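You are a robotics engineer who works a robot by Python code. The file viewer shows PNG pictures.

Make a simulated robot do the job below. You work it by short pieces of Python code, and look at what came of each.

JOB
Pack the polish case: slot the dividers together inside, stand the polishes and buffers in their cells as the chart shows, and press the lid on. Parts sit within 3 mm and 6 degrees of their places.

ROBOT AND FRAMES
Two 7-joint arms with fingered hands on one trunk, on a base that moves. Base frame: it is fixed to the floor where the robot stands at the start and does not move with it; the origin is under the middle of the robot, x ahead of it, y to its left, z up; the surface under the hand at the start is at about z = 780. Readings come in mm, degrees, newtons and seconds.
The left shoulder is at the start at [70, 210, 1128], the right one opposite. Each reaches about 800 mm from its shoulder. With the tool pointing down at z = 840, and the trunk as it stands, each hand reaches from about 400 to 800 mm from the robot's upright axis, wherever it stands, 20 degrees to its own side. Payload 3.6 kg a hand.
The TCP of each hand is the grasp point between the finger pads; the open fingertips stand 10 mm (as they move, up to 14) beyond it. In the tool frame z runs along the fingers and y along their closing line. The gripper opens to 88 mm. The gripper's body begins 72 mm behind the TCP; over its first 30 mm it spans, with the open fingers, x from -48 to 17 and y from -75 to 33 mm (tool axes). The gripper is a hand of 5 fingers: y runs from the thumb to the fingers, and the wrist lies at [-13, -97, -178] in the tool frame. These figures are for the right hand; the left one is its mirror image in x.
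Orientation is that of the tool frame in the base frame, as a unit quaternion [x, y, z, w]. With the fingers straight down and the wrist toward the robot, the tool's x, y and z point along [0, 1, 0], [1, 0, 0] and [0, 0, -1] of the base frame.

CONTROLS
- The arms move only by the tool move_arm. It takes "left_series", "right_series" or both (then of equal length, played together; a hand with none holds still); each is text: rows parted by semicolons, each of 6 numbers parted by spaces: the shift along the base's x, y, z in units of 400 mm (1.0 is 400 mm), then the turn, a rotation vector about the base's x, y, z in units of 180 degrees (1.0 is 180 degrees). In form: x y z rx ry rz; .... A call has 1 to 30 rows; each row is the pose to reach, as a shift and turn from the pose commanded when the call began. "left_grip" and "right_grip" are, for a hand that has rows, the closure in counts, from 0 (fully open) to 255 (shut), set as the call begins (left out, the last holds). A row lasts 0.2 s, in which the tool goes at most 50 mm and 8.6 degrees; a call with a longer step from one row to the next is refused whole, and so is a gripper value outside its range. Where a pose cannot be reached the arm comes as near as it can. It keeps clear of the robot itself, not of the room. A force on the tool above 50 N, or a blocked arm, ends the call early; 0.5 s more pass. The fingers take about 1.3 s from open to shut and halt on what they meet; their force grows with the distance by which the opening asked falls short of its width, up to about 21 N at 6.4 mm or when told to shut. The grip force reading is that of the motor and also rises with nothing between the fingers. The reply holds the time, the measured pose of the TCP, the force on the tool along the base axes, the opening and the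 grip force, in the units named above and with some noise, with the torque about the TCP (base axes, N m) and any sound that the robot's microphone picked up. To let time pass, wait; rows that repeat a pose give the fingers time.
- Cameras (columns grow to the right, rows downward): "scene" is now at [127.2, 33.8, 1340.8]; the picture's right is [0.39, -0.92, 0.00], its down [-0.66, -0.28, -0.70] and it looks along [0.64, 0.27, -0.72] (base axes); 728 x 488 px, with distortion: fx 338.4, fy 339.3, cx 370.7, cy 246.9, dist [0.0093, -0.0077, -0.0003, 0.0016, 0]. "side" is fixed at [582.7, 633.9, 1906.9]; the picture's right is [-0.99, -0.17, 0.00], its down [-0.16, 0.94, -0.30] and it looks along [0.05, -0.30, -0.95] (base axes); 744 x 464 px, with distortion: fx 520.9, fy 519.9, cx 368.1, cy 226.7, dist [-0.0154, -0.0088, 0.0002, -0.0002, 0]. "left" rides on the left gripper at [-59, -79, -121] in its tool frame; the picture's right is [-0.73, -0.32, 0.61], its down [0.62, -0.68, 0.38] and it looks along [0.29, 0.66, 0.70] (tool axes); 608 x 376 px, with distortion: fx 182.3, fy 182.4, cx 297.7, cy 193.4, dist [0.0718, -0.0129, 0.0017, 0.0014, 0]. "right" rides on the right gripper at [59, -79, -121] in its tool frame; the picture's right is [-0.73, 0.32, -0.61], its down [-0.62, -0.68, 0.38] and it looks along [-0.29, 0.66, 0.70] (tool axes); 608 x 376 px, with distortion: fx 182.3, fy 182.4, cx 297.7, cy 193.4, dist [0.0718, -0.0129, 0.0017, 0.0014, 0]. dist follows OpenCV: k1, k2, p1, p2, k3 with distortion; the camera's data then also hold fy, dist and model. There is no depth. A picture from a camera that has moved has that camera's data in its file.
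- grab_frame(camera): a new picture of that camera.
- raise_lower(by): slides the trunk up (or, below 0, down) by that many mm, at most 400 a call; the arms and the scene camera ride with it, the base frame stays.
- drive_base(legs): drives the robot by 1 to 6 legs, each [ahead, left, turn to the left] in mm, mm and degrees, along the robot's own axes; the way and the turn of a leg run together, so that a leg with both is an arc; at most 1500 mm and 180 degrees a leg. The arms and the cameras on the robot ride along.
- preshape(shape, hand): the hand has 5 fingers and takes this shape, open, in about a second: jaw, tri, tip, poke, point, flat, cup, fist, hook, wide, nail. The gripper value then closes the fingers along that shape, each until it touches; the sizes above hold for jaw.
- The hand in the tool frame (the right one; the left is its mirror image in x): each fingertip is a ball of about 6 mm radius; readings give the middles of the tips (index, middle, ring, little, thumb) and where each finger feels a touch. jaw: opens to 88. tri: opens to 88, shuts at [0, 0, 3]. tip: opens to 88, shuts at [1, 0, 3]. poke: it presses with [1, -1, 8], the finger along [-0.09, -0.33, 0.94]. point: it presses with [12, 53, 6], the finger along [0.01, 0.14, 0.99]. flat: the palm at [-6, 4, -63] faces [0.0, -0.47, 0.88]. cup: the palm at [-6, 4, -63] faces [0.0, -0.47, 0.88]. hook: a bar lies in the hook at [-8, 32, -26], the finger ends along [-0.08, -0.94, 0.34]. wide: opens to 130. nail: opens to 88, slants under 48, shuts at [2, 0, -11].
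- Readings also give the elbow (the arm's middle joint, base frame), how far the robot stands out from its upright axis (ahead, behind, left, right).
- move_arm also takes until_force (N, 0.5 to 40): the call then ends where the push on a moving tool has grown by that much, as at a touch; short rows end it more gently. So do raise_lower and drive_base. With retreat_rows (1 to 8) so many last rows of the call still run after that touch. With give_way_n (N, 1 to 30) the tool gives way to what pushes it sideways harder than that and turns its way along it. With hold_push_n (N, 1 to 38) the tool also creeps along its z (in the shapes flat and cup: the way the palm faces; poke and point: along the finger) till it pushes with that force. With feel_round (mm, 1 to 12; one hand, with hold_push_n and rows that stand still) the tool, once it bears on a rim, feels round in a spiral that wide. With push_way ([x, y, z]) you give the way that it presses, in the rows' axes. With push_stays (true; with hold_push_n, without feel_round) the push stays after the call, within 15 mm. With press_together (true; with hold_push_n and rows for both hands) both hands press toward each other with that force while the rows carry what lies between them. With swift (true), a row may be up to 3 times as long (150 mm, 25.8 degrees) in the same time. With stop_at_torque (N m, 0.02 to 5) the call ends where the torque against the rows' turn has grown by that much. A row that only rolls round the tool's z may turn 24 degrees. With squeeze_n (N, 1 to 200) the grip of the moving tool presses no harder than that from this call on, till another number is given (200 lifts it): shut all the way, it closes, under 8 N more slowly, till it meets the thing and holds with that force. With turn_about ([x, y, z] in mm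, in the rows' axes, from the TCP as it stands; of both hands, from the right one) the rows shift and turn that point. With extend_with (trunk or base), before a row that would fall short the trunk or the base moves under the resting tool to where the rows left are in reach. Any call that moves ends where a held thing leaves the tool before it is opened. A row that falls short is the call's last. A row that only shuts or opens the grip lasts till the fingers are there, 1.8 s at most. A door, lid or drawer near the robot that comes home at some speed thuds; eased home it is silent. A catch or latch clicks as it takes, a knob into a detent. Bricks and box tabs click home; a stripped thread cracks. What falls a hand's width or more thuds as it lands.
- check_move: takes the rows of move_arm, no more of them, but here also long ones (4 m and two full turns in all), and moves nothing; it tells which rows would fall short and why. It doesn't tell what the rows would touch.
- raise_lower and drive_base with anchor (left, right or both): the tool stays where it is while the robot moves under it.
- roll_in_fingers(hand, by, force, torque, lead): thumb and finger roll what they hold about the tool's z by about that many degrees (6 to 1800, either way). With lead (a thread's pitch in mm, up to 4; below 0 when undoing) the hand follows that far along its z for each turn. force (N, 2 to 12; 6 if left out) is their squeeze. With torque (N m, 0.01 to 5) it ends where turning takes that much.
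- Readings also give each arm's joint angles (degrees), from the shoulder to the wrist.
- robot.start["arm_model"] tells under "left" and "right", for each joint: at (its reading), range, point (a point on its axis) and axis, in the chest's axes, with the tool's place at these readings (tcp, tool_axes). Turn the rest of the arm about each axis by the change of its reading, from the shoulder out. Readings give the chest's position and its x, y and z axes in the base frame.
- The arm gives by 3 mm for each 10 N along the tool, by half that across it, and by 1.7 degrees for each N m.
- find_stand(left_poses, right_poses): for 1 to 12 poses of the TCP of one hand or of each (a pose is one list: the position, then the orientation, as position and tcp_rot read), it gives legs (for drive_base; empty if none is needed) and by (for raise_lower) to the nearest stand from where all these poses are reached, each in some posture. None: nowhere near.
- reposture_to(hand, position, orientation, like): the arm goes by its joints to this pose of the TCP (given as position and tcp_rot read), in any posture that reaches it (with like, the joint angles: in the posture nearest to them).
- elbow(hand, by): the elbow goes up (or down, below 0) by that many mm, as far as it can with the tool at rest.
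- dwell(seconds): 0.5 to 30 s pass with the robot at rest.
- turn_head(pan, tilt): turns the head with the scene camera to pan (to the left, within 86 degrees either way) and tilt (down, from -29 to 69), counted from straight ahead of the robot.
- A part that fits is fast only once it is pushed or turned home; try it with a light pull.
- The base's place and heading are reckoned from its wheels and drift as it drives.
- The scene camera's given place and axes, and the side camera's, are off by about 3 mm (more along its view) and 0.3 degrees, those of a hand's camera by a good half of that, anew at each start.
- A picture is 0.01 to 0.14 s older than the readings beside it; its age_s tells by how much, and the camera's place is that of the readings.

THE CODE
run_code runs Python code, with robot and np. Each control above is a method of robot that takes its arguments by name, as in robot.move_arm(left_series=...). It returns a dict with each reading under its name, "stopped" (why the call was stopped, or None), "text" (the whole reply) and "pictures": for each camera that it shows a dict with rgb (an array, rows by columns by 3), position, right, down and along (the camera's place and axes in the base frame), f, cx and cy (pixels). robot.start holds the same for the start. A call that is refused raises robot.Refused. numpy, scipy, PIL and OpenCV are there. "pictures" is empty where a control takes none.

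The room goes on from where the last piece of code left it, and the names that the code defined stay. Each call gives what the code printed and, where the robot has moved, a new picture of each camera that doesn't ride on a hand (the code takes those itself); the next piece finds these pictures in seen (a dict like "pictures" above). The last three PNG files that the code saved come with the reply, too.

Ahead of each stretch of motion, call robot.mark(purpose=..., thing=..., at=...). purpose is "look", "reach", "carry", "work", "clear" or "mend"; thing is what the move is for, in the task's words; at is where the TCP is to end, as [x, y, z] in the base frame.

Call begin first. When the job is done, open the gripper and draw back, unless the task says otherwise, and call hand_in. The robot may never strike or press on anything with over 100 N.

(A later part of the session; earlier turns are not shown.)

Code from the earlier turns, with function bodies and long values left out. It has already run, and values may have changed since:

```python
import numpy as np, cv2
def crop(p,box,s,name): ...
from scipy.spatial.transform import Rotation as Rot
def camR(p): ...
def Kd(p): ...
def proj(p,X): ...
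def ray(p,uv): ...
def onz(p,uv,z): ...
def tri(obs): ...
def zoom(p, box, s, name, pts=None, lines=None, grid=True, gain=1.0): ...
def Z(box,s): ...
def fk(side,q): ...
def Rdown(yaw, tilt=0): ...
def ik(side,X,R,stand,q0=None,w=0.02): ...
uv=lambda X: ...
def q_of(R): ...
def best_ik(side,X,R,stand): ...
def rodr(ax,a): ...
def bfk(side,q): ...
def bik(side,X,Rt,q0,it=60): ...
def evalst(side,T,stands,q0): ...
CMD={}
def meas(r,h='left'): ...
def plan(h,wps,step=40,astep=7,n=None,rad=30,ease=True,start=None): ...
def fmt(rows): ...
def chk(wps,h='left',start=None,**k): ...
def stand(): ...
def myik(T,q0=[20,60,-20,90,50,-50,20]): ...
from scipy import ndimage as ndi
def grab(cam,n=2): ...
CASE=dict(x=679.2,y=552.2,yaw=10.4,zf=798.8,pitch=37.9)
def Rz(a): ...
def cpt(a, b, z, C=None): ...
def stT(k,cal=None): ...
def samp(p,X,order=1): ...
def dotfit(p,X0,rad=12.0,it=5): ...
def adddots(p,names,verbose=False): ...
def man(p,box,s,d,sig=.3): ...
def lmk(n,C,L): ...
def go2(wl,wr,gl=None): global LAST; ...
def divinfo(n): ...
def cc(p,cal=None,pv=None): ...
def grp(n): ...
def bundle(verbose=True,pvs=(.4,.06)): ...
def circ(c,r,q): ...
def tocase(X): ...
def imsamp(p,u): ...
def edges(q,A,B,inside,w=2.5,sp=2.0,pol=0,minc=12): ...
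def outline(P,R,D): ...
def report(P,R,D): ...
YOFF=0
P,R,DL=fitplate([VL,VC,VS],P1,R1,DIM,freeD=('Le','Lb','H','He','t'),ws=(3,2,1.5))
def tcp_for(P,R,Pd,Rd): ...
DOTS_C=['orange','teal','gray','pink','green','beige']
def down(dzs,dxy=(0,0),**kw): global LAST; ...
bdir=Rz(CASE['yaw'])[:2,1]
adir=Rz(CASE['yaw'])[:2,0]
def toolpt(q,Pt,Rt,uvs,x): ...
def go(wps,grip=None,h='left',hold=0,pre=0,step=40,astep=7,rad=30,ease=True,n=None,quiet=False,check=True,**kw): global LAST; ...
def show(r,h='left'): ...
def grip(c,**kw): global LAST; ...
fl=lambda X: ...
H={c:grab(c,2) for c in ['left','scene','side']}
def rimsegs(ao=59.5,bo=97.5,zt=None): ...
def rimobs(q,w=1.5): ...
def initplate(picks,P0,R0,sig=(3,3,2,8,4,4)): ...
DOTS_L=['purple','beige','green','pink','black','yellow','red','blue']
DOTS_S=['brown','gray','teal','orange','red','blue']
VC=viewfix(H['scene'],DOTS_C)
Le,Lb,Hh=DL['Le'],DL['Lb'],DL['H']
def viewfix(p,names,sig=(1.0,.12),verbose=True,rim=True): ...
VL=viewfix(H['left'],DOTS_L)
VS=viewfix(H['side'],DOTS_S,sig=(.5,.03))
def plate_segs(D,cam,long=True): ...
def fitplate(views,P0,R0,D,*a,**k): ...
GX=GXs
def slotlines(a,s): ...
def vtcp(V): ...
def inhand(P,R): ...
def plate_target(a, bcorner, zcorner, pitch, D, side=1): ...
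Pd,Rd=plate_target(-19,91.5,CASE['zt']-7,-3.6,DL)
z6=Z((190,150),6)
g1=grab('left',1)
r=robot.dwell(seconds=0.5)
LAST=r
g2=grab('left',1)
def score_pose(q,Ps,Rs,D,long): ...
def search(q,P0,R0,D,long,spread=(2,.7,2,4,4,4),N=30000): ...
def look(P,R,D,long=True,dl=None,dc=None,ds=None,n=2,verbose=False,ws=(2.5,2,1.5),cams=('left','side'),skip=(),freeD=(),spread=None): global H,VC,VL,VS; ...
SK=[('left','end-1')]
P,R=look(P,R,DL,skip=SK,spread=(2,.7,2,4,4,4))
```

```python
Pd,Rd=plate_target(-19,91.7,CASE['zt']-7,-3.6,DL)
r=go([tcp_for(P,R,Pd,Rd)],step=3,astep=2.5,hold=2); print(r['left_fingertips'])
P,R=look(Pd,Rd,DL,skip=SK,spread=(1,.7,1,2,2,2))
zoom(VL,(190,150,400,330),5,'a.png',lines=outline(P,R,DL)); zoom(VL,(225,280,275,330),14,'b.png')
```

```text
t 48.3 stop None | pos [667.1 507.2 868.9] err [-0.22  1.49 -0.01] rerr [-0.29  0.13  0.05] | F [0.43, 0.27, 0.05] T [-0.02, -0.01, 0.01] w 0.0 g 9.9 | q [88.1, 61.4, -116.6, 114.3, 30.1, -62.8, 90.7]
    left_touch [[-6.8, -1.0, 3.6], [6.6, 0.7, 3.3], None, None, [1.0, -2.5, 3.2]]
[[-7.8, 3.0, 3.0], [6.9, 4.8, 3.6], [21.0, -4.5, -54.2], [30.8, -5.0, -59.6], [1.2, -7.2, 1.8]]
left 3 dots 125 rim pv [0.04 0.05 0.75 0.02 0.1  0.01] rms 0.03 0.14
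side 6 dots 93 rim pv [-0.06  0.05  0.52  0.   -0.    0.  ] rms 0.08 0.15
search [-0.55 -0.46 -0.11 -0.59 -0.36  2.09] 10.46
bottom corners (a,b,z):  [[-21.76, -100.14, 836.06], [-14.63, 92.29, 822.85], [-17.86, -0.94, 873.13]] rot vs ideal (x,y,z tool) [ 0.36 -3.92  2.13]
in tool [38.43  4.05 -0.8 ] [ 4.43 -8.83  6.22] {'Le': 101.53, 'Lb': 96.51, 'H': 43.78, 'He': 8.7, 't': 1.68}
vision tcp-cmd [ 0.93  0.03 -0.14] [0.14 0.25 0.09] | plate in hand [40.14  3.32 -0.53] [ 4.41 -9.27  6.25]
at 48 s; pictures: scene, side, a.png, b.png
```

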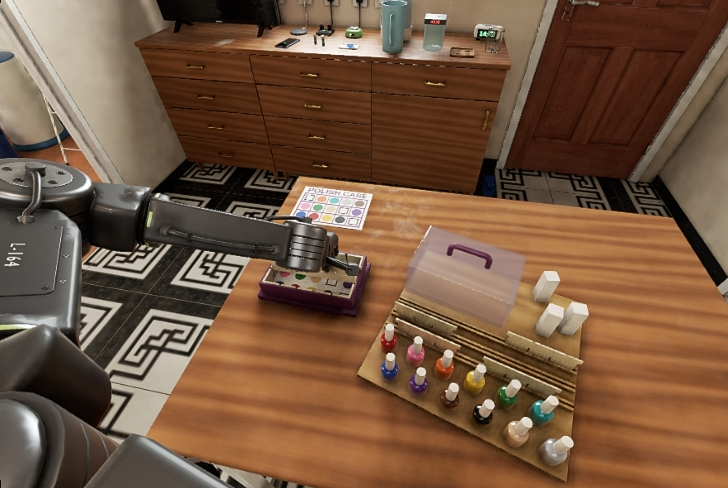

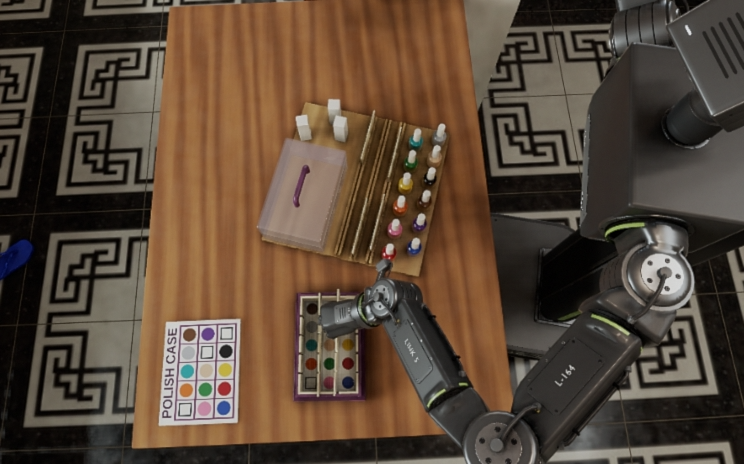

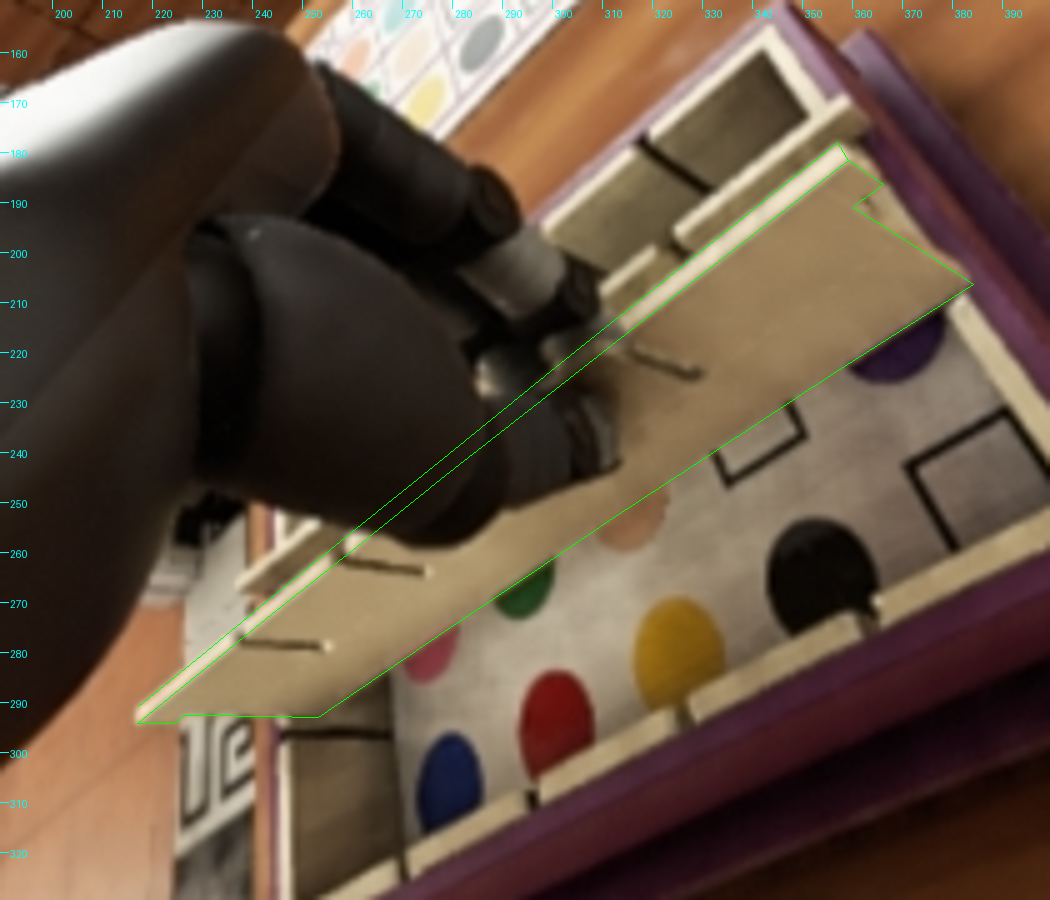

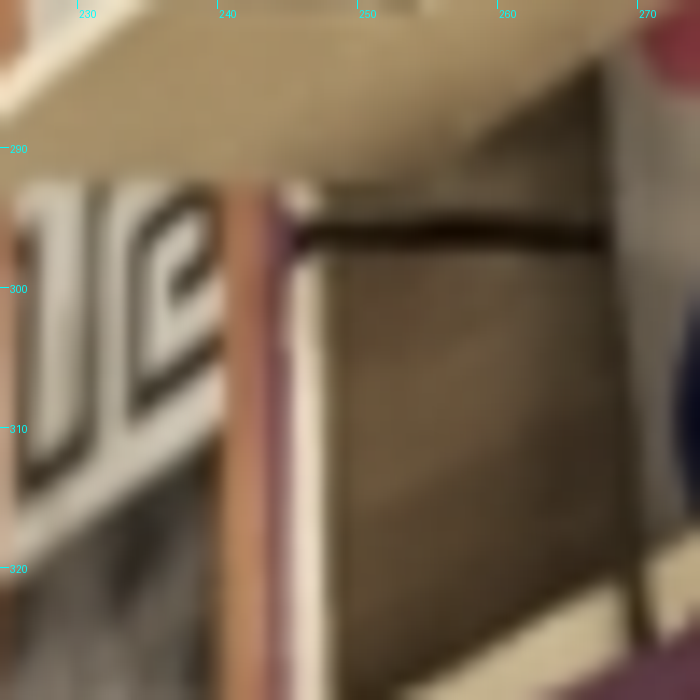

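```python
Pd,Rd=plate_target(-19,91.0,CASE['zt']-8,-3.9,DL)
r=go([tcp_for(P,R,Pd,Rd)],n=1,hold=1); print(r['left_fingertips'])
P,R=look(Pd,Rd,DL,skip=SK,spread=(1,.7,1,2,2,2))
zoom(VL,(190,150,400,330),5,'a.png',lines=outline(P,R,DL)); zoom(VL,(225,270,275,320),14,'b.png')
```

```text
t 48.9 stop None | pos [668.3 504.  869.3] err [ 0.36 -0.43 -0.01] rerr [ 0.11  0.05 -0.12] | F [-0.7, 0.7, 0.1] T [-0.02, -0.04, -0.03] w 0.0 g 10.2 | q [87.6, 60.5, -116.1, 114.4, 29.7, -65.0, 92.8]
    left_touch [[-7.3, -0.8, 2.4], [7.9, 1.6, 2.8], None, None, [1.1, -2.9, 2.8]]
[[-7.8, 3.0, 3.0], [6.9, 4.8, 3.6], [21.0, -4.5, -54.2], [30.8, -5.0, -59.6], [1.2, -7.2, 1.8]]
left 3 dots 120 rim pv [-0.94  0.14  1.8   0.07  0.06 -0.1 ] rms 0.07 0.19
side 6 dots 94 rim pv [-0.05  0.06  0.46  0.   -0.    0.  ] rms 0.07 0.14
search [-0.58 -0.52  0.05 -0.93  0.47  1.02] 11.28
bottom corners (a,b,z):  [[-20.02, -101.88, 835.2], [-17.22, 90.83, 824.8], [-18.79, -3.16, 873.72]] rot vs ideal (x,y,z tool) [-0.23 -3.09  0.83]
in tool [39.59  3.99 -0.61] [ 4.29 -8.44  6.88] {'Le': 101.53, 'Lb': 96.51, 'H': 43.78, 'He': 8.7, 't': 1.68}
vision tcp-cmd [ 0.8  -0.82 -0.49] [ 0.36  0.17 -0.2 ] | plate in hand [40.14  3.64 -0.89] [ 4.23 -8.7   6.78]
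at 49 s; pictures: scene, side, a.png, b.png
```

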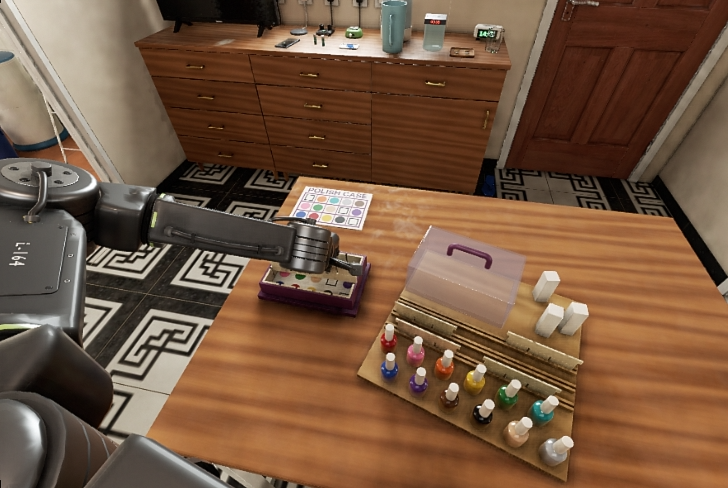

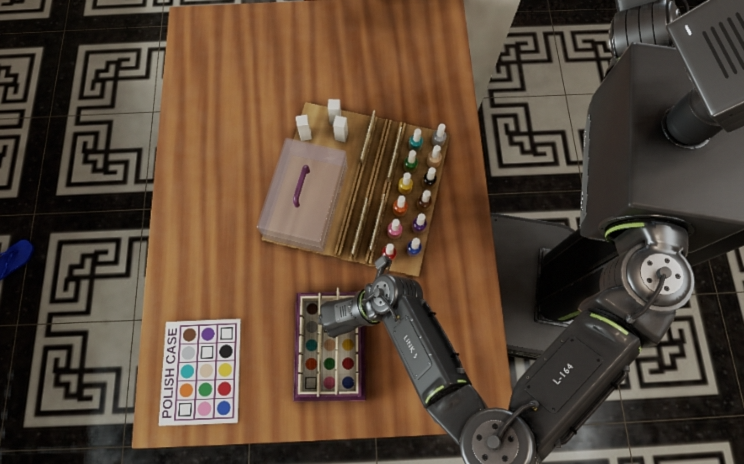

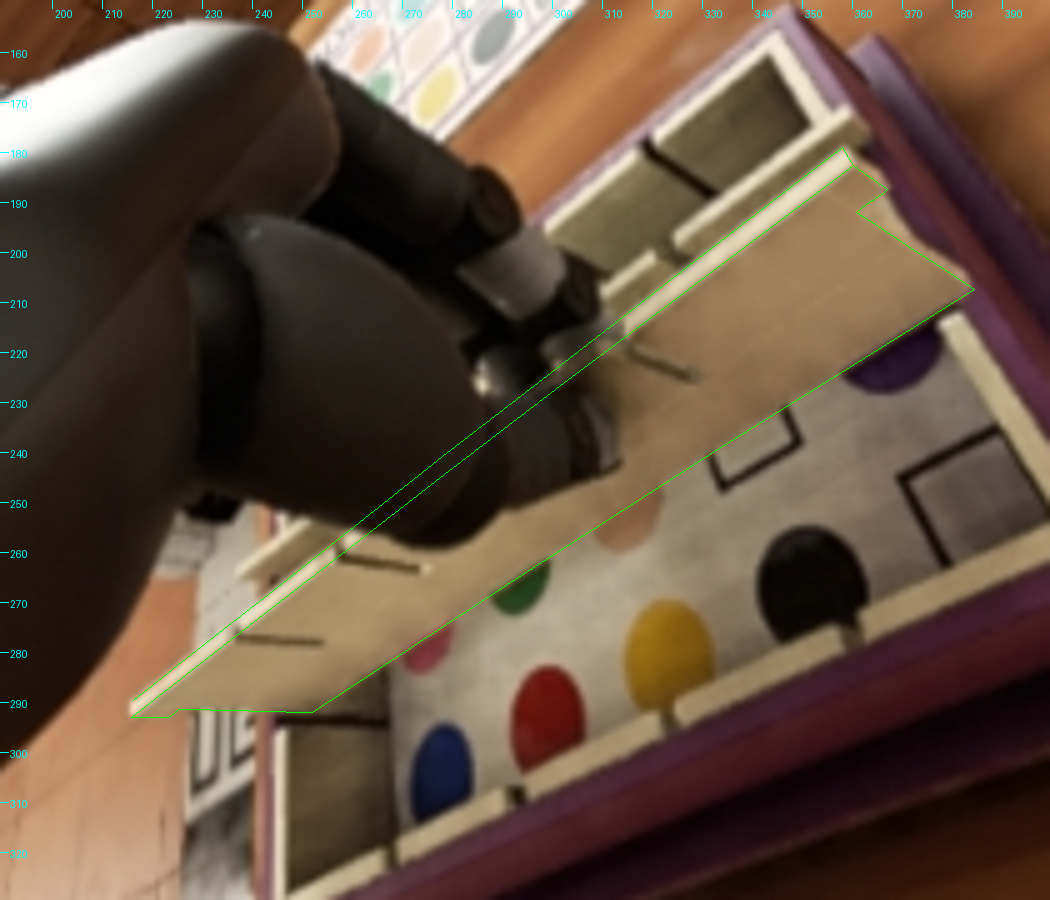

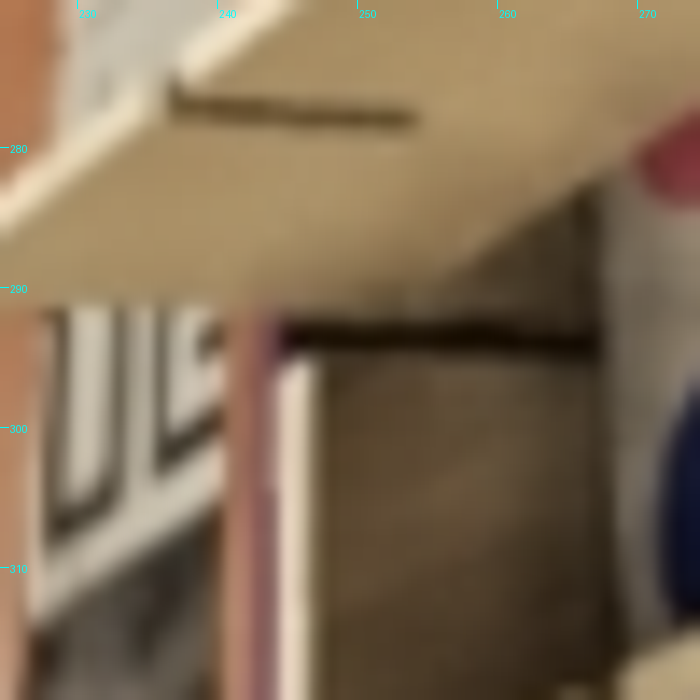

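```python
def ridge(q,A,B,w=2.0):
    L=np.linalg.norm(proj(q,A)-proj(q,B)); n=max(2,int(L/1.5)); t=(np.arange(n)+.5)/n
    X=A+(B-A)*t[:,None]; u=proj(q,X); d=u[-1]-u[0]; d/=np.linalg.norm(d); nn=np.array([-d[1],d[0]])
    s=np.arange(-w-2,w+2.01,.05); I=imsamp(q,u[:,None]+s[None,:,None]*nn).sum(2)
    return s,I,u,nn,t
for x0,x1 in((-100,-88),(0,14),(24,36),(40,52),(62,76),(80,90),(96,100)):
    s,I,u,nn,t=ridge(VS,P+R@[x0,0,0],P+R@[x1,0,0]); m=I.mean(0); k=np.argmax(m*(np.abs(s)<1.5)); g=np.gradient(m,s)
    lo=s[np.argmax(g*(s<s[k])*(s>s[k]-2))]; hi=s[np.argmin(g*(s>s[k])*(s<s[k]+2))]
    print(x0,x1,'n',nn,'peak %.2f edges %.2f %.2f mid %.2f'%(s[k],lo,hi,(lo+hi)/2),m[::10].round())
# same test on the seated first divider
for x0,x1 in((-92,-62),(24,52),(62,90)):
    s,I,u,nn,t=ridge(VS,cpt(19,x0,841.3),cpt(19,x1,841.3)); m=I.mean(0); k=np.argmax(m*(np.abs(s)<1.5)); g=np.gradient(m,s)
    lo=s[np.argmax(g*(s<s[k])*(s>s[k]-2))]; hi=s[np.argmin(g*(s>s[k])*(s<s[k]+2))]
    print('first',x0,x1,'peak %.2f edges %.2f %.2f mid %.2f'%(s[k],lo,hi,(lo+hi)/2))
zoom(VS,(305,330,365,402),15,'c.png',lines=outline(P,R,DL))
```

```text
-100 -88 n [-1.   -0.02] peak -0.30 edges -1.35 0.60 mid -0.38 [148. 144. 153. 183. 244. 335. 433. 503. 488. 374. 242. 161. 129. 129. 137. 141. 142.]
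0 14 n [-1.   -0.02] peak -0.15 edges -1.25 0.80 mid -0.23 [310. 305. 297. 282. 292. 358. 449. 519. 532. 472. 380. 305. 262. 249. 251. 253. 250.]
24 36 n [-1.   -0.02] peak -0.10 edges -0.95 0.85 mid -0.05 [374. 368. 365. 367. 382. 418. 476. 538. 557. 516. 448. 385. 353. 354. 364. 365. 353.]
40 52 n [-1.   -0.02] peak -0.15 edges -0.95 1.15 mid 0.10 [382. 374. 368. 365. 374. 407. 473. 543. 558. 497. 372. 228. 128.  87.  83.  94.  97.]
62 76 n [-1.   -0.02] peak -0.25 edges -1.25 0.90 mid -0.18 [332. 323. 322. 336. 369. 421. 487. 535. 536. 484. 394. 315. 290. 296. 301. 301. 294.]
80 90 n [-1.   -0.02] peak -0.35 edges -1.60 0.85 mid -0.38 [279. 271. 274. 301. 355. 422. 485. 522. 512. 437. 314. 212. 171. 165. 170. 175. 177.]
96 100 n [-1.   -0.02] peak -0.15 edges -1.40 0.80 mid -0.30 [473. 387. 268. 213. 250. 348. 459. 526. 535. 506. 462. 429. 415. 412. 415. 418. 417.]
first -92 -62 peak -0.00 edges -0.80 0.95 mid 0.07
first 24 52 peak -0.10 edges -0.90 0.75 mid -0.08
first 62 90 peak -0.10 edges -1.10 1.05 mid -0.03
at 49 s; pictures: c.png
```

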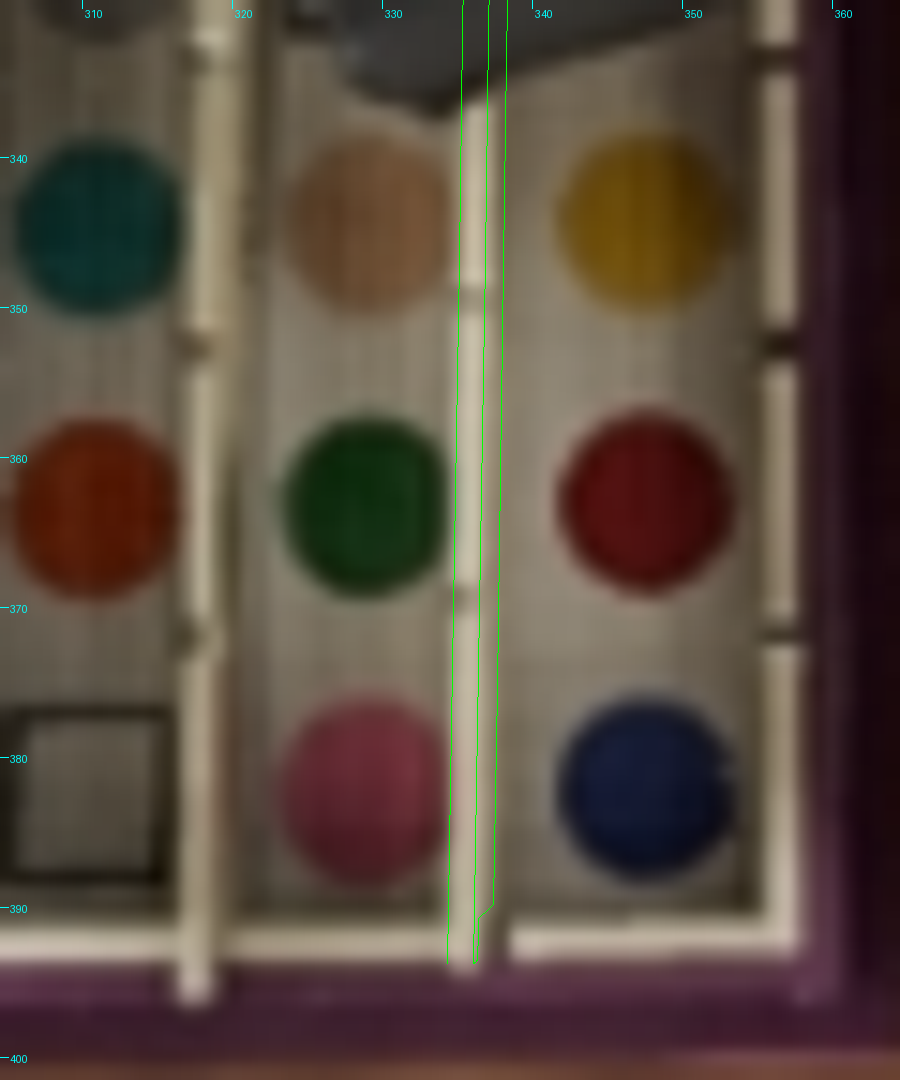

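```python
Pd,Rd=plate_target(-19,92.0,CASE['zt']-6.5,-3.2,DL)
r=go([tcp_for(P,R,Pd,Rd)],n=1,hold=1); print(r['left_fingertips'])
P,R=look(Pd,Rd,DL,skip=SK,spread=(1,.7,1,1,1,1))
def ridges(P,R,segs):
    o=[]
    for x0,x1 in segs:
        s,I,u,nn,t=ridge(VS,P+R@[x0,0,0],P+R@[x1,0,0]); m=I.mean(0); k=np.argmax(m*(np.abs(s)<1.5))
        d=onz(VS,[u.mean(0)+s[k]*nn],P[2])[0]-onz(VS,[u.mean(0)],P[2])[0]; o.append(round(float(d@R[:,1]),2))
    print('ridge offsets along plate y',o)
RS=((-100,-88),(24,36),(40,52),(62,76),(80,90),(96,100)); ridges(P,R,RS)
def vslot(a,s): return [[cpt(a+k,s*93.5,CASE['zt']),cpt(a+k,s*93.5,CASE['zf'])] for k in(-1.85,1.85)]
zoom(VL,(225,270,275,320),14,'b.png'); zoom(VL,(225,270,275,320),14,'c.png',lines=vslot(-19,1)+outline(P,R,DL))
```

```text
t 49.9 stop None | pos [668.7 505.3 868.6] err [ 0.67 -0.41 -0.96] rerr [ 0.31 -0.14  0.05] | F [0.0, 0.4, -0.6] T [-0.03, 0.0, 0.01] w 0.0 g 10.5 | q [87.5, 60.4, -115.9, 114.1, 30.2, -65.5, 93.1]
    left_touch [[-7.0, -0.3, 3.3], [6.6, 1.7, 3.0], None, None, [0.0, -3.0, 2.2]]
[[-7.9, 4.2, 3.7], [6.9, 4.8, 3.6], [21.0, -4.5, -54.2], [30.8, -5.0, -59.6], [0.9, -6.7, 4.0]]
left 3 dots 124 rim pv [ 0.91 -0.1   0.57 -0.01  0.12  0.06] rms 0.03 0.14
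side 4 dots 93 rim pv [-0.03  0.04  0.28  0.   -0.    0.  ] rms 0.08 0.16
search [-0.73  0.13 -0.7  -2.08 -0.65 -1.72] 9.13
bottom corners (a,b,z):  [[-14.83, -99.9, 835.71], [-23.91, 92.65, 826.02], [-20.15, -1.46, 874.59]] rot vs ideal (x,y,z tool) [-0.95 -2.86 -2.72]
in tool [40.4   2.89 -2.18] [ 3.67 -8.2   4.3 ] {'Le': 101.53, 'Lb': 96.51, 'H': 43.78, 'He': 8.7, 't': 1.68}
vision tcp-cmd [ 1.3  -0.02  0.35] [0.28 0.04 0.01] | plate in hand [40.1   2.01 -0.94] [ 3.49 -8.22  4.25]
ridge offsets along plate y [-0.4, 0.0, -0.48, -0.19, -0.57, -0.38]
at 50 s; pictures: scene, side, b.png, c.png
```

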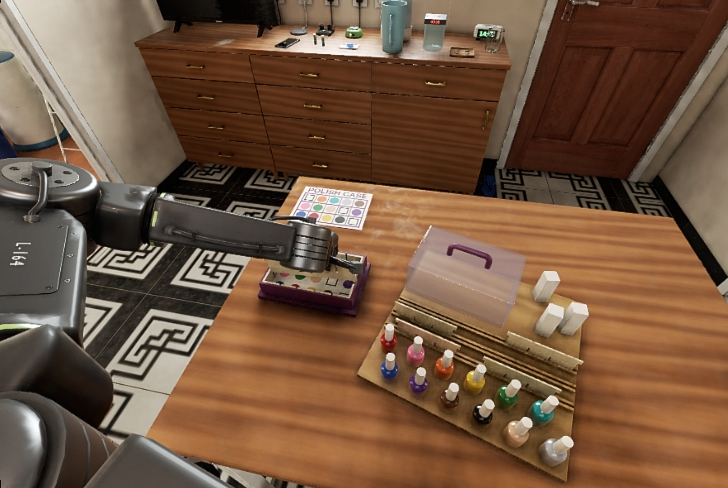

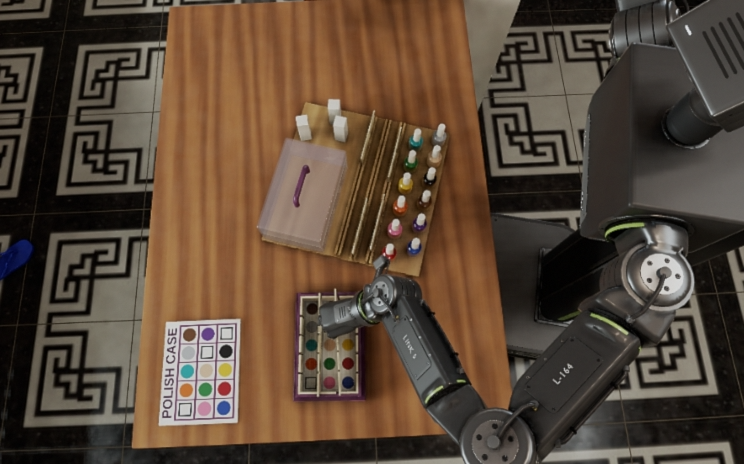

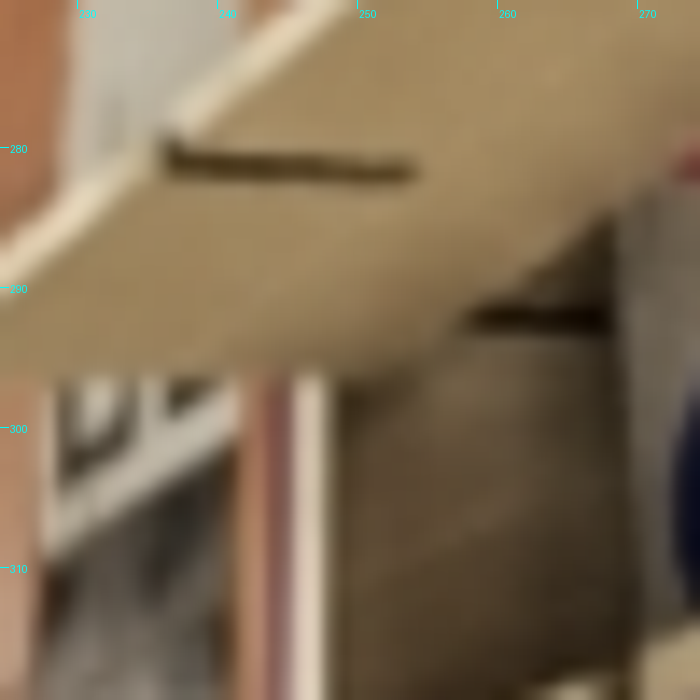

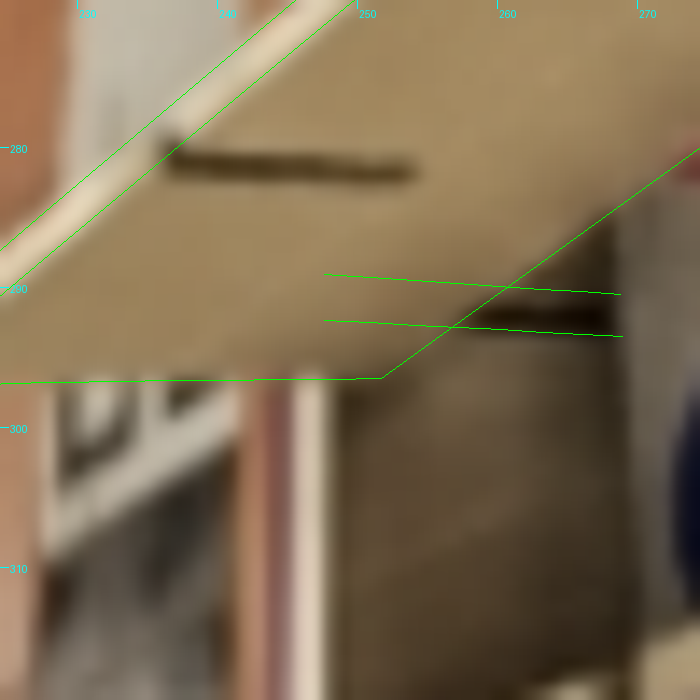

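```python
Pd,Rd=plate_target(-19,95.3,CASE['zt']+2.0,-2.0,DL)
tg=tcp_for(P,R,Pd,Rd); p0,R0=CMD['left']
r=go([(p0+np.r_[-0.8*bdir,8],R0,1),tg],step=5,astep=2.5,hold=2); print(r['left_fingertips'])
P,R=look(Pd,Rd,DL,skip=SK,spread=(1,.7,1,2,2,2)); ridges(P,R,RS)
zoom(VL,(190,150,400,330),5,'a.png',lines=outline(P,R,DL))
```

```text
t 51.3 stop None | pos [667.8 507.4 874.4] err [ 0.92 -0.01 -0.39] rerr [0.01 0.14 0.16] | F [0.2, 0.12, -0.2] T [-0.02, -0.01, 0.0] w 0.0 g 10.1 | q [88.7, 61.5, -115.8, 114.4, 32.3, -64.1, 88.7]
    left_touch [[-7.6, -0.4, 2.6], [6.6, 0.7, 3.1], None, None, [-0.7, -2.1, 2.7]]
[[-7.9, 4.2, 3.7], [6.9, 4.8, 3.6], [21.0, -4.5, -54.2], [30.8, -5.0, -59.6], [0.9, -6.7, 4.0]]
left 4 dots 128 rim pv [ 0.61 -0.15  0.34  0.    0.14 -0.02] rms 0.07 0.12
side 5 dots 94 rim pv [-0.06  0.06  0.39  0.    0.   -0.  ] rms 0.07 0.14
search [-0.95 -0.37 -1.39 -0.6  -1.3  -0.23] 10.35
bottom corners (a,b,z):  [[-18.42, -97.97, 839.86], [-20.06, 94.89, 832.44], [-19.05, 0.14, 879.9]] rot vs ideal (x,y,z tool) [ 0.25 -2.2  -0.48]
in tool [39.71  2.41 -1.32] [ 3.59 -8.16  3.93] {'Le': 101.53, 'Lb': 96.51, 'H': 43.78, 'He': 8.7, 't': 1.68}
vision tcp-cmd [ 1.54 -0.18  0.01] [0.07 0.34 0.14] | plate in hand [39.99  1.8  -0.85] [ 3.42 -8.26  3.91]
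ridge offsets along plate y [-0.5, -0.38, -0.29, -0.28, -0.28, -0.28]
at 51 s; pictures: scene, side, a.png
```

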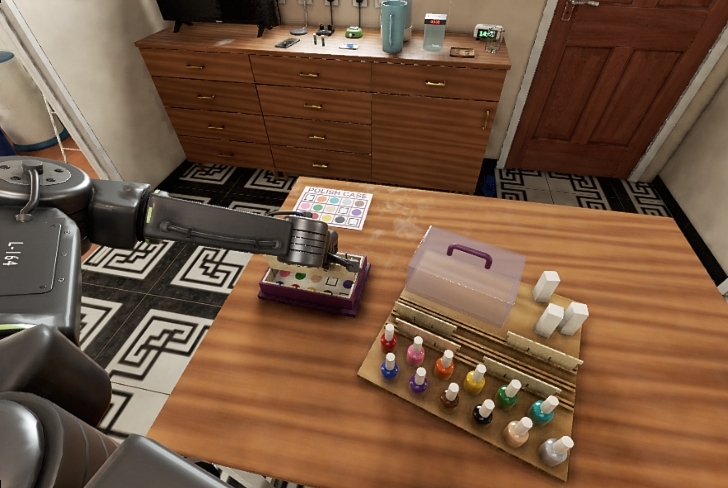

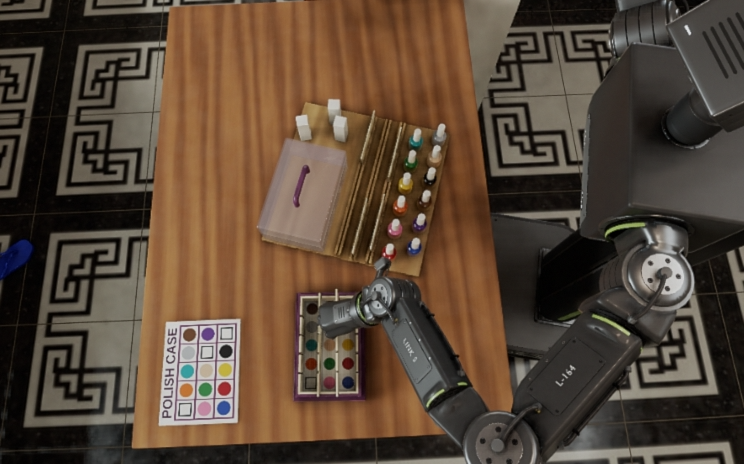

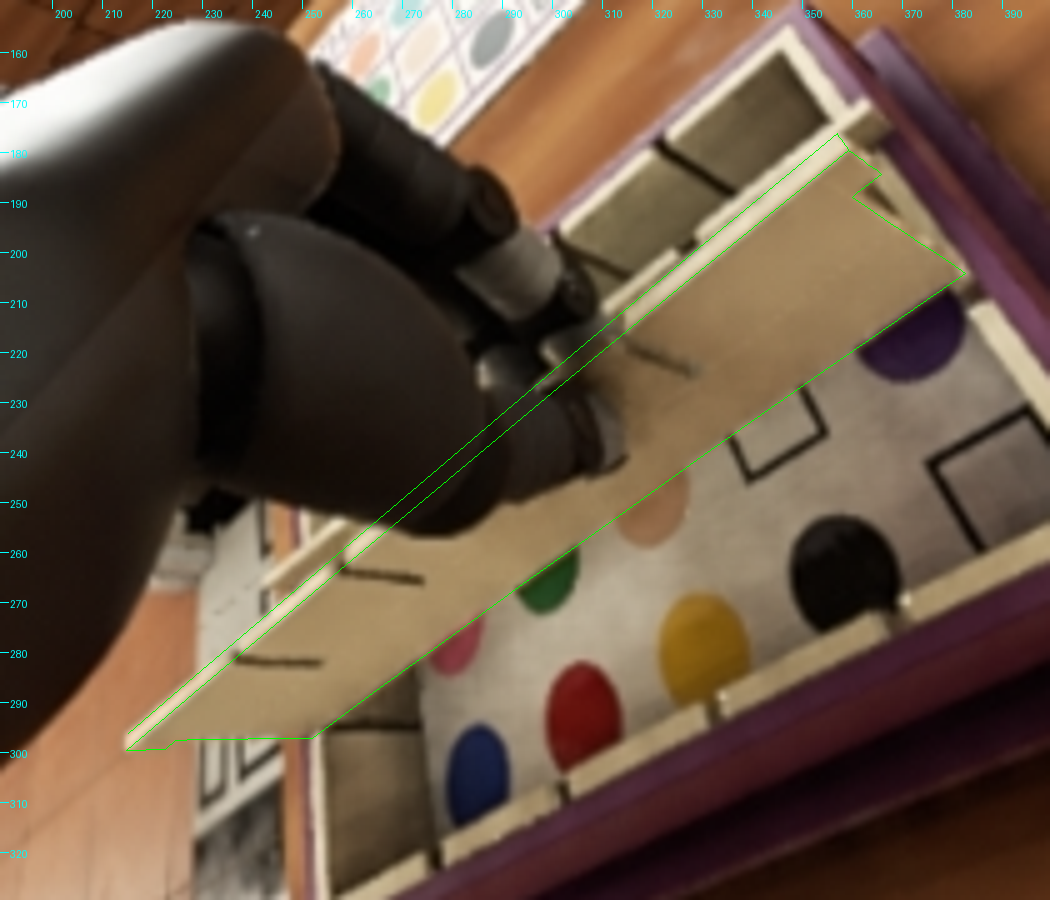

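```python
Pd,Rd=plate_target(-18.9,95.2,CASE['zt']+1.2,-2.2,DL)
r=go([tcp_for(P,R,Pd,Rd)],n=1,hold=1); print(r['left_fingertips'])
P,R=look(Pd,Rd,DL,skip=SK,spread=(1,.7,1,1,1,1)); ridges(P,R,RS)
zoom(VL,(228,270,278,320),14,'b.png'); zoom(VL,(228,270,278,320),14,'c.png',lines=vslot(-19,1)+outline(P,R,DL))
```

```text
t 51.9 stop None | pos [667.3 507.7 873.9] err [ 0.62  0.02 -0.94] rerr [0.09 0.04 0.2 ] | F [-0.2, 0.3, 0.0] T [-0.03, -0.01, 0.0] w 0.0 g 9.7 | q [88.6, 61.7, -115.9, 114.6, 31.4, -63.8, 88.7]
    left_touch [[-6.3, -0.2, 2.9], [7.2, 1.2, 3.3], None, None, [0.0, -2.9, 3.0]]
[[-7.9, 4.2, 3.7], [6.9, 4.8, 3.6], [21.0, -4.5, -54.2], [30.8, -5.0, -59.6], [0.9, -6.7, 4.0]]
left 4 dots 125 rim pv [ 1.04  0.22  0.34  0.01  0.05 -0.09] rms 0.07 0.13
side 5 dots 94 rim pv [-0.06  0.06  0.45  0.   -0.    0.01] rms 0.07 0.15
search [ 0.2  -0.43  0.49 -1.48  0.29  0.05] 10.5
bottom corners (a,b,z):  [[-19.12, -97.4, 839.09], [-19.12, 95.49, 832.29], [-19.26, 0.59, 879.45]] rot vs ideal (x,y,z tool) [-0.19 -2.02 -0.  ]
in tool [39.77  2.39 -1.32] [ 3.52 -8.04  3.97] {'Le': 101.53, 'Lb': 96.51, 'H': 43.78, 'He': 8.7, 't': 1.68}
vision tcp-cmd [ 1.17 -0.16 -0.57] [0.31 0.16 0.14] | plate in hand [40.06  1.81 -0.78] [ 3.45 -8.28  3.9 ]
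ridge offsets along plate y [-0.4, -0.29, -0.38, -0.28, -0.47, -0.56]
at 52 s; pictures: scene, side, b.png, c.png
```

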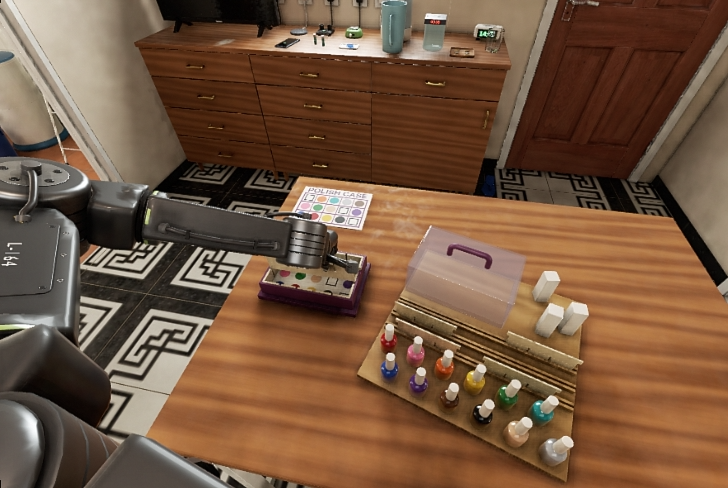

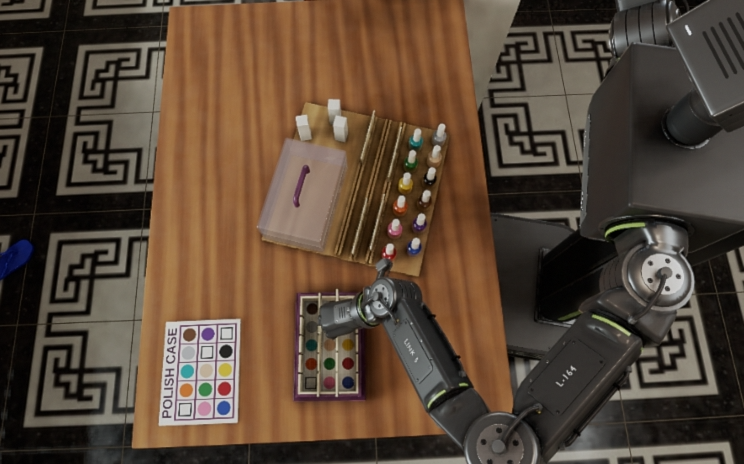

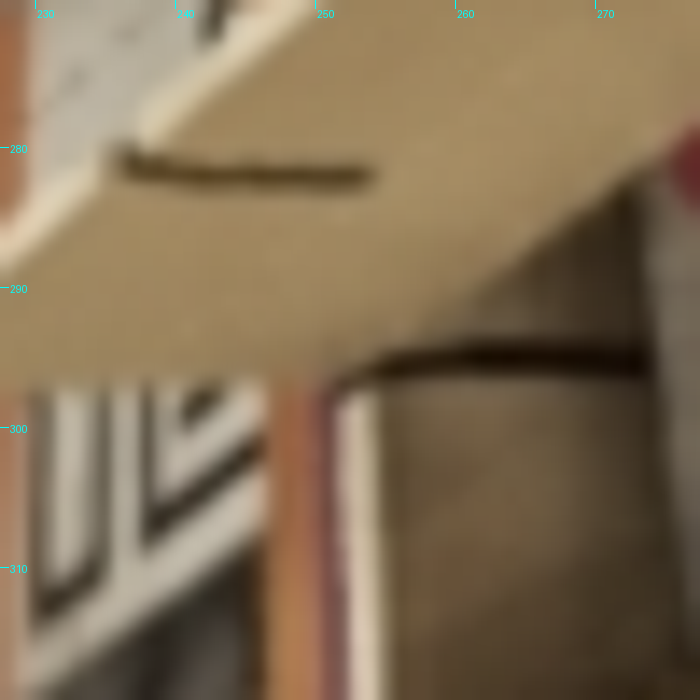

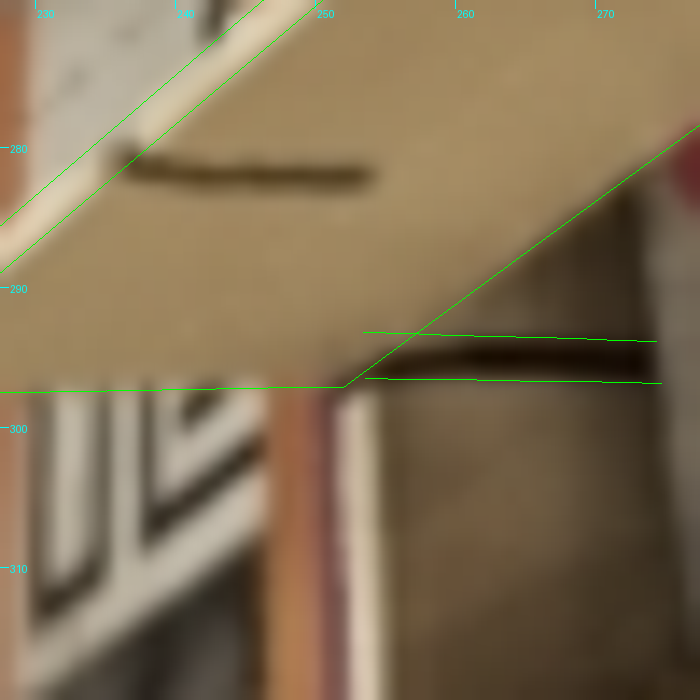

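```python
robot.mark(purpose='carry',thing='second long divider',at=fl(cpt(-19,GX,834)))
def rel(rows,**kw):
    """rows of (a,b,down) in case axes, cumulative"""
    global LAST
    rr=np.array([np.r_[a*adir+b*bdir,-d,0,0,0] for a,b,d in rows]); p0,R0=CMD['left']
    r=robot.move_arm(left_series=fmt(rr),**kw); LAST=r; CMD['left']=(p0+rr[-1,:3],R0); show(r)
    if r['stopped']: CMD['left']=(np.r_[CMD['left'][0][:2],meas(r)[0][2]],R0)
    print('    tips',r['left_fingertips'][:2],r['left_fingertips'][4])
    return r
r=rel([(.15,0,1.2),(.15,0,3),(.15,.4,5),(.15,.8,6.2),(.15,.8,6.2)])
P,R=look(P+[0,0,-6.2],R,DL,skip=SK,spread=(1,.7,1,1.5,1.5,1.5)); ridges(P,R,RS)
zoom(VL,(190,150,400,330),5,'a.png',lines=outline(P,R,DL)); zoom(VL,(355,180,405,230),14,'b.png',lines=slotlines(-19,-1))
```

```text
t 53.0 stop None | pos [668.6 508.2 869. ] err [ 1.91 -0.29  0.36] rerr [0.16 0.13 0.21] | F [0.2, 0.3, -0.6] T [0.0, 0.01, 0.0] w 0.0 g 10.0 | q [87.7, 61.4, -115.9, 113.9, 30.7, -63.3, 89.1]
    left_touch [[-7.5, -0.8, 2.7], [7.6, 0.6, 2.7], None, None, [-0.1, -2.7, 2.5]]
    tips [[-7.9, 4.2, 3.7], [6.9, 4.8, 3.6]] [-0.3, -6.2, 2.8]
left 4 dots 119 rim pv [-0.92 -1.29  1.59  0.01  0.07  0.02] rms 0.06 0.1
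side 5 dots 94 rim pv [-0.06  0.06  0.46  0.   -0.    0.  ] rms 0.08 0.14
search [ 0.36  0.49 -1.14 -1.99 -0.67 -0.22] 10.45
bottom corners (a,b,z):  [[-17.53, -96.66, 833.74], [-19.28, 96.23, 827.23], [-18.9, 1.26, 874.24]] rot vs ideal (x,y,z tool) [-0.64 -1.93 -0.53]
in tool [40.22  1.39 -0.97] [ 3.02 -8.04  3.43] {'Le': 101.53, 'Lb': 96.51, 'H': 43.78, 'He': 8.7, 't': 1.68}
vision tcp-cmd [1.66 0.08 0.19] [0.37 0.15 0.18] | plate in hand [39.82  1.52 -1.02] [ 3.05 -8.26  3.39]
ridge offsets along plate y [-0.3, -0.29, -0.29, -0.29, -0.28, -0.28]
at 53 s; pictures: scene, side, a.png, b.png
```

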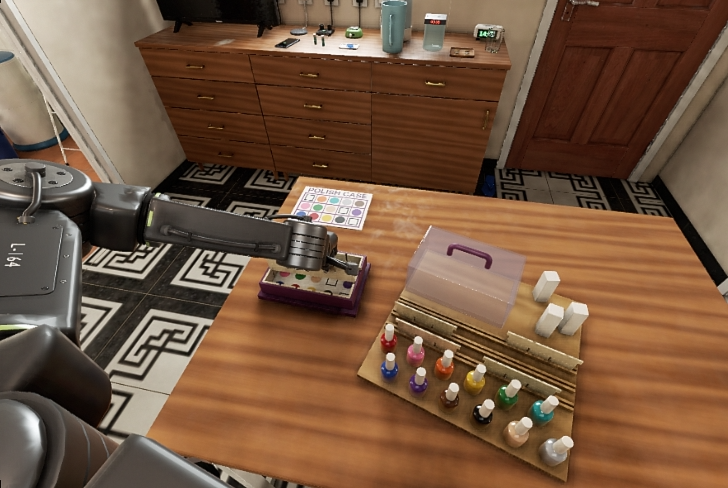

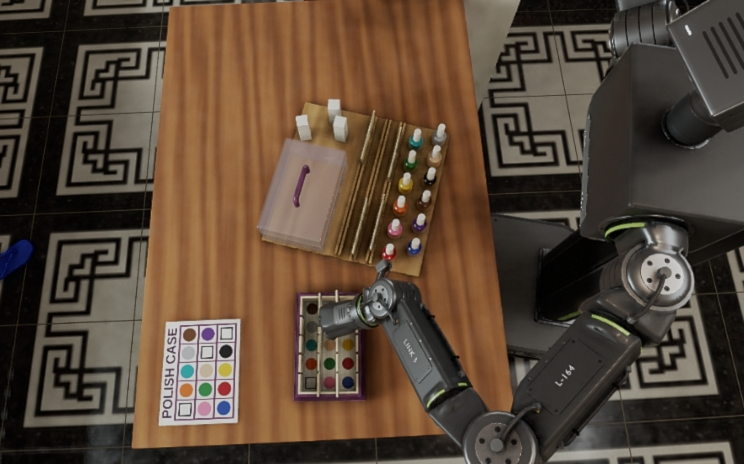

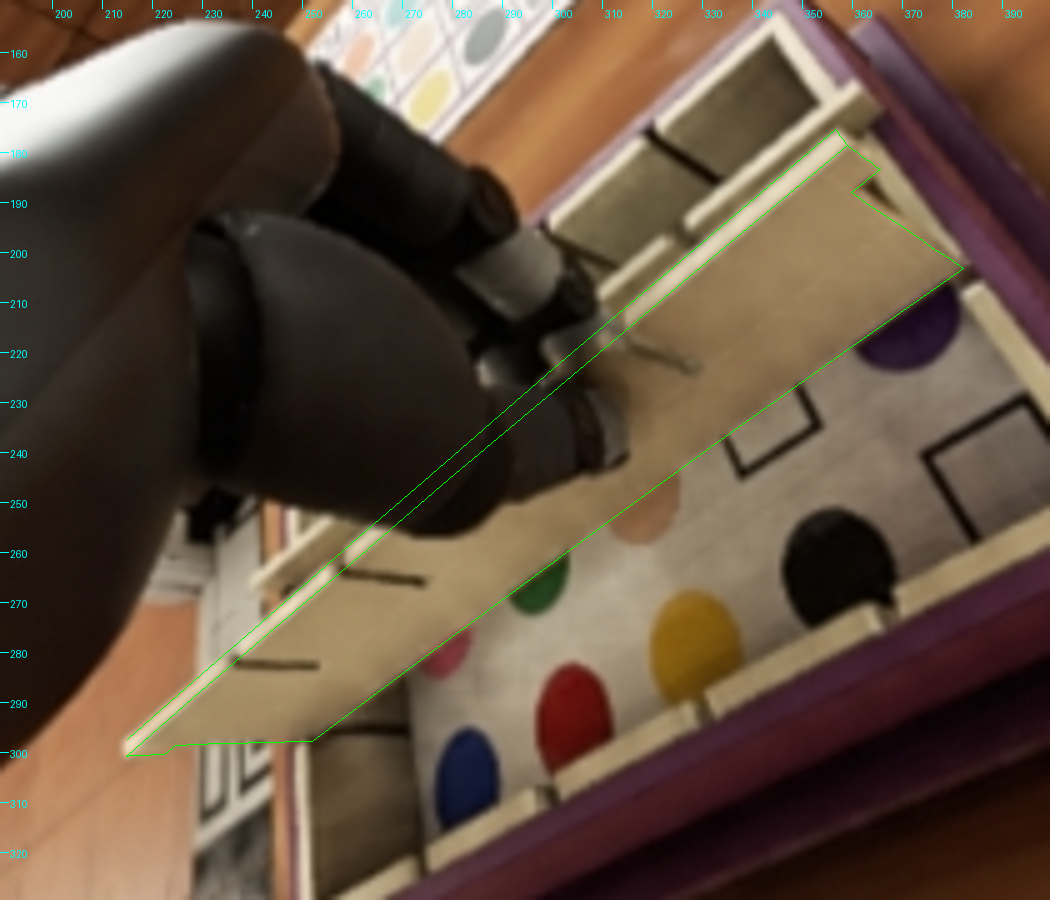

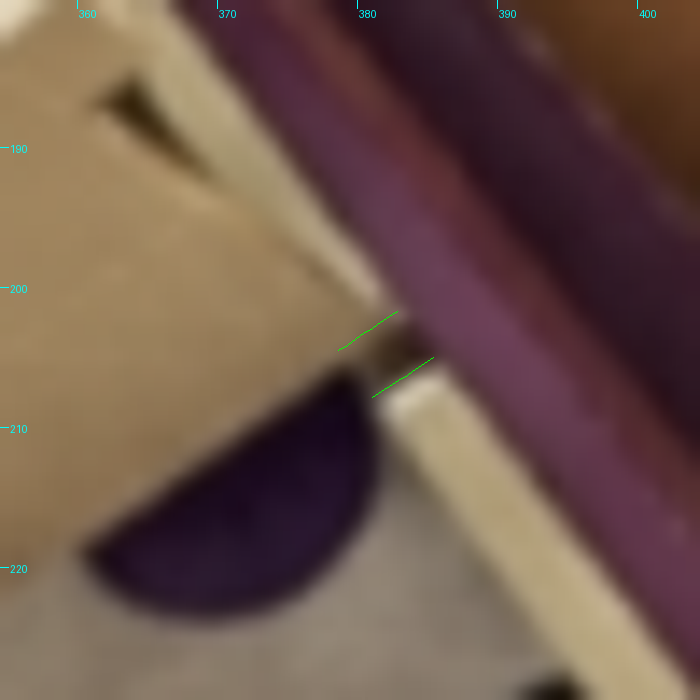

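```python
Pd,Rd=plate_target(-19.05,96.3,CASE['zt']-4.8,-1.75,DL)
r=go([tcp_for(P,R,Pd,Rd)],n=1,hold=1); print(r['left_fingertips'])
P,R=look(Pd,Rd,DL,skip=SK,spread=(1,.7,1,1,1,1)); ridges(P,R,RS)
zoom(VL,(355,180,405,230),14,'b.png',lines=slotlines(-19,-1))
```

```text
t 53.8 stop None | pos [665.9 509.  867.8] err [-0.23  0.67  0.31] rerr [-0.11 -0.03  0.2 ] | F [0.7, -0.1, -0.4] T [0.0, 0.03, 0.0] w 0.0 g 9.8 | q [87.8, 61.6, -116.0, 113.9, 31.2, -62.7, 88.4]
    left_touch [[-7.0, 0.3, 3.1], [7.0, 1.1, 2.7], None, None, [-0.3, -1.7, 3.0]]
[[-7.9, 4.2, 3.7], [6.9, 4.8, 3.6], [21.0, -4.5, -54.2], [30.8, -5.0, -59.6], [-0.3, -6.2, 2.8]]
left 3 dots 123 rim pv [ 0.43 -1.4   1.43  0.    0.04 -0.05] rms 0.04 0.13
side 5 dots 93 rim pv [-0.05  0.06  0.47  0.   -0.    0.  ] rms 0.08 0.15
search [-0.35 -0.68 -0.56 -1.06 -0.74  0.17] 10.59
bottom corners (a,b,z):  [[-19.77, -96.67, 832.8], [-19.41, 96.21, 825.81], [-19.74, 1.36, 873.06]] rot vs ideal (x,y,z tool) [-0.2  -2.07  0.1 ]
in tool [38.97  2.56 -1.12] [ 2.93 -8.07  3.52] {'Le': 101.53, 'Lb': 96.51, 'H': 43.78, 'He': 8.7, 't': 1.68}
vision tcp-cmd [ 0.83 -0.01  0.35] [0.03 0.01 0.18] | plate in hand [39.87  1.67 -0.93] [ 2.92 -8.22  3.49]
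ridge offsets along plate y [-0.5, 0.0, 0.0, -0.19, -0.19, -0.28]
at 54 s; pictures: scene, side, b.png
```

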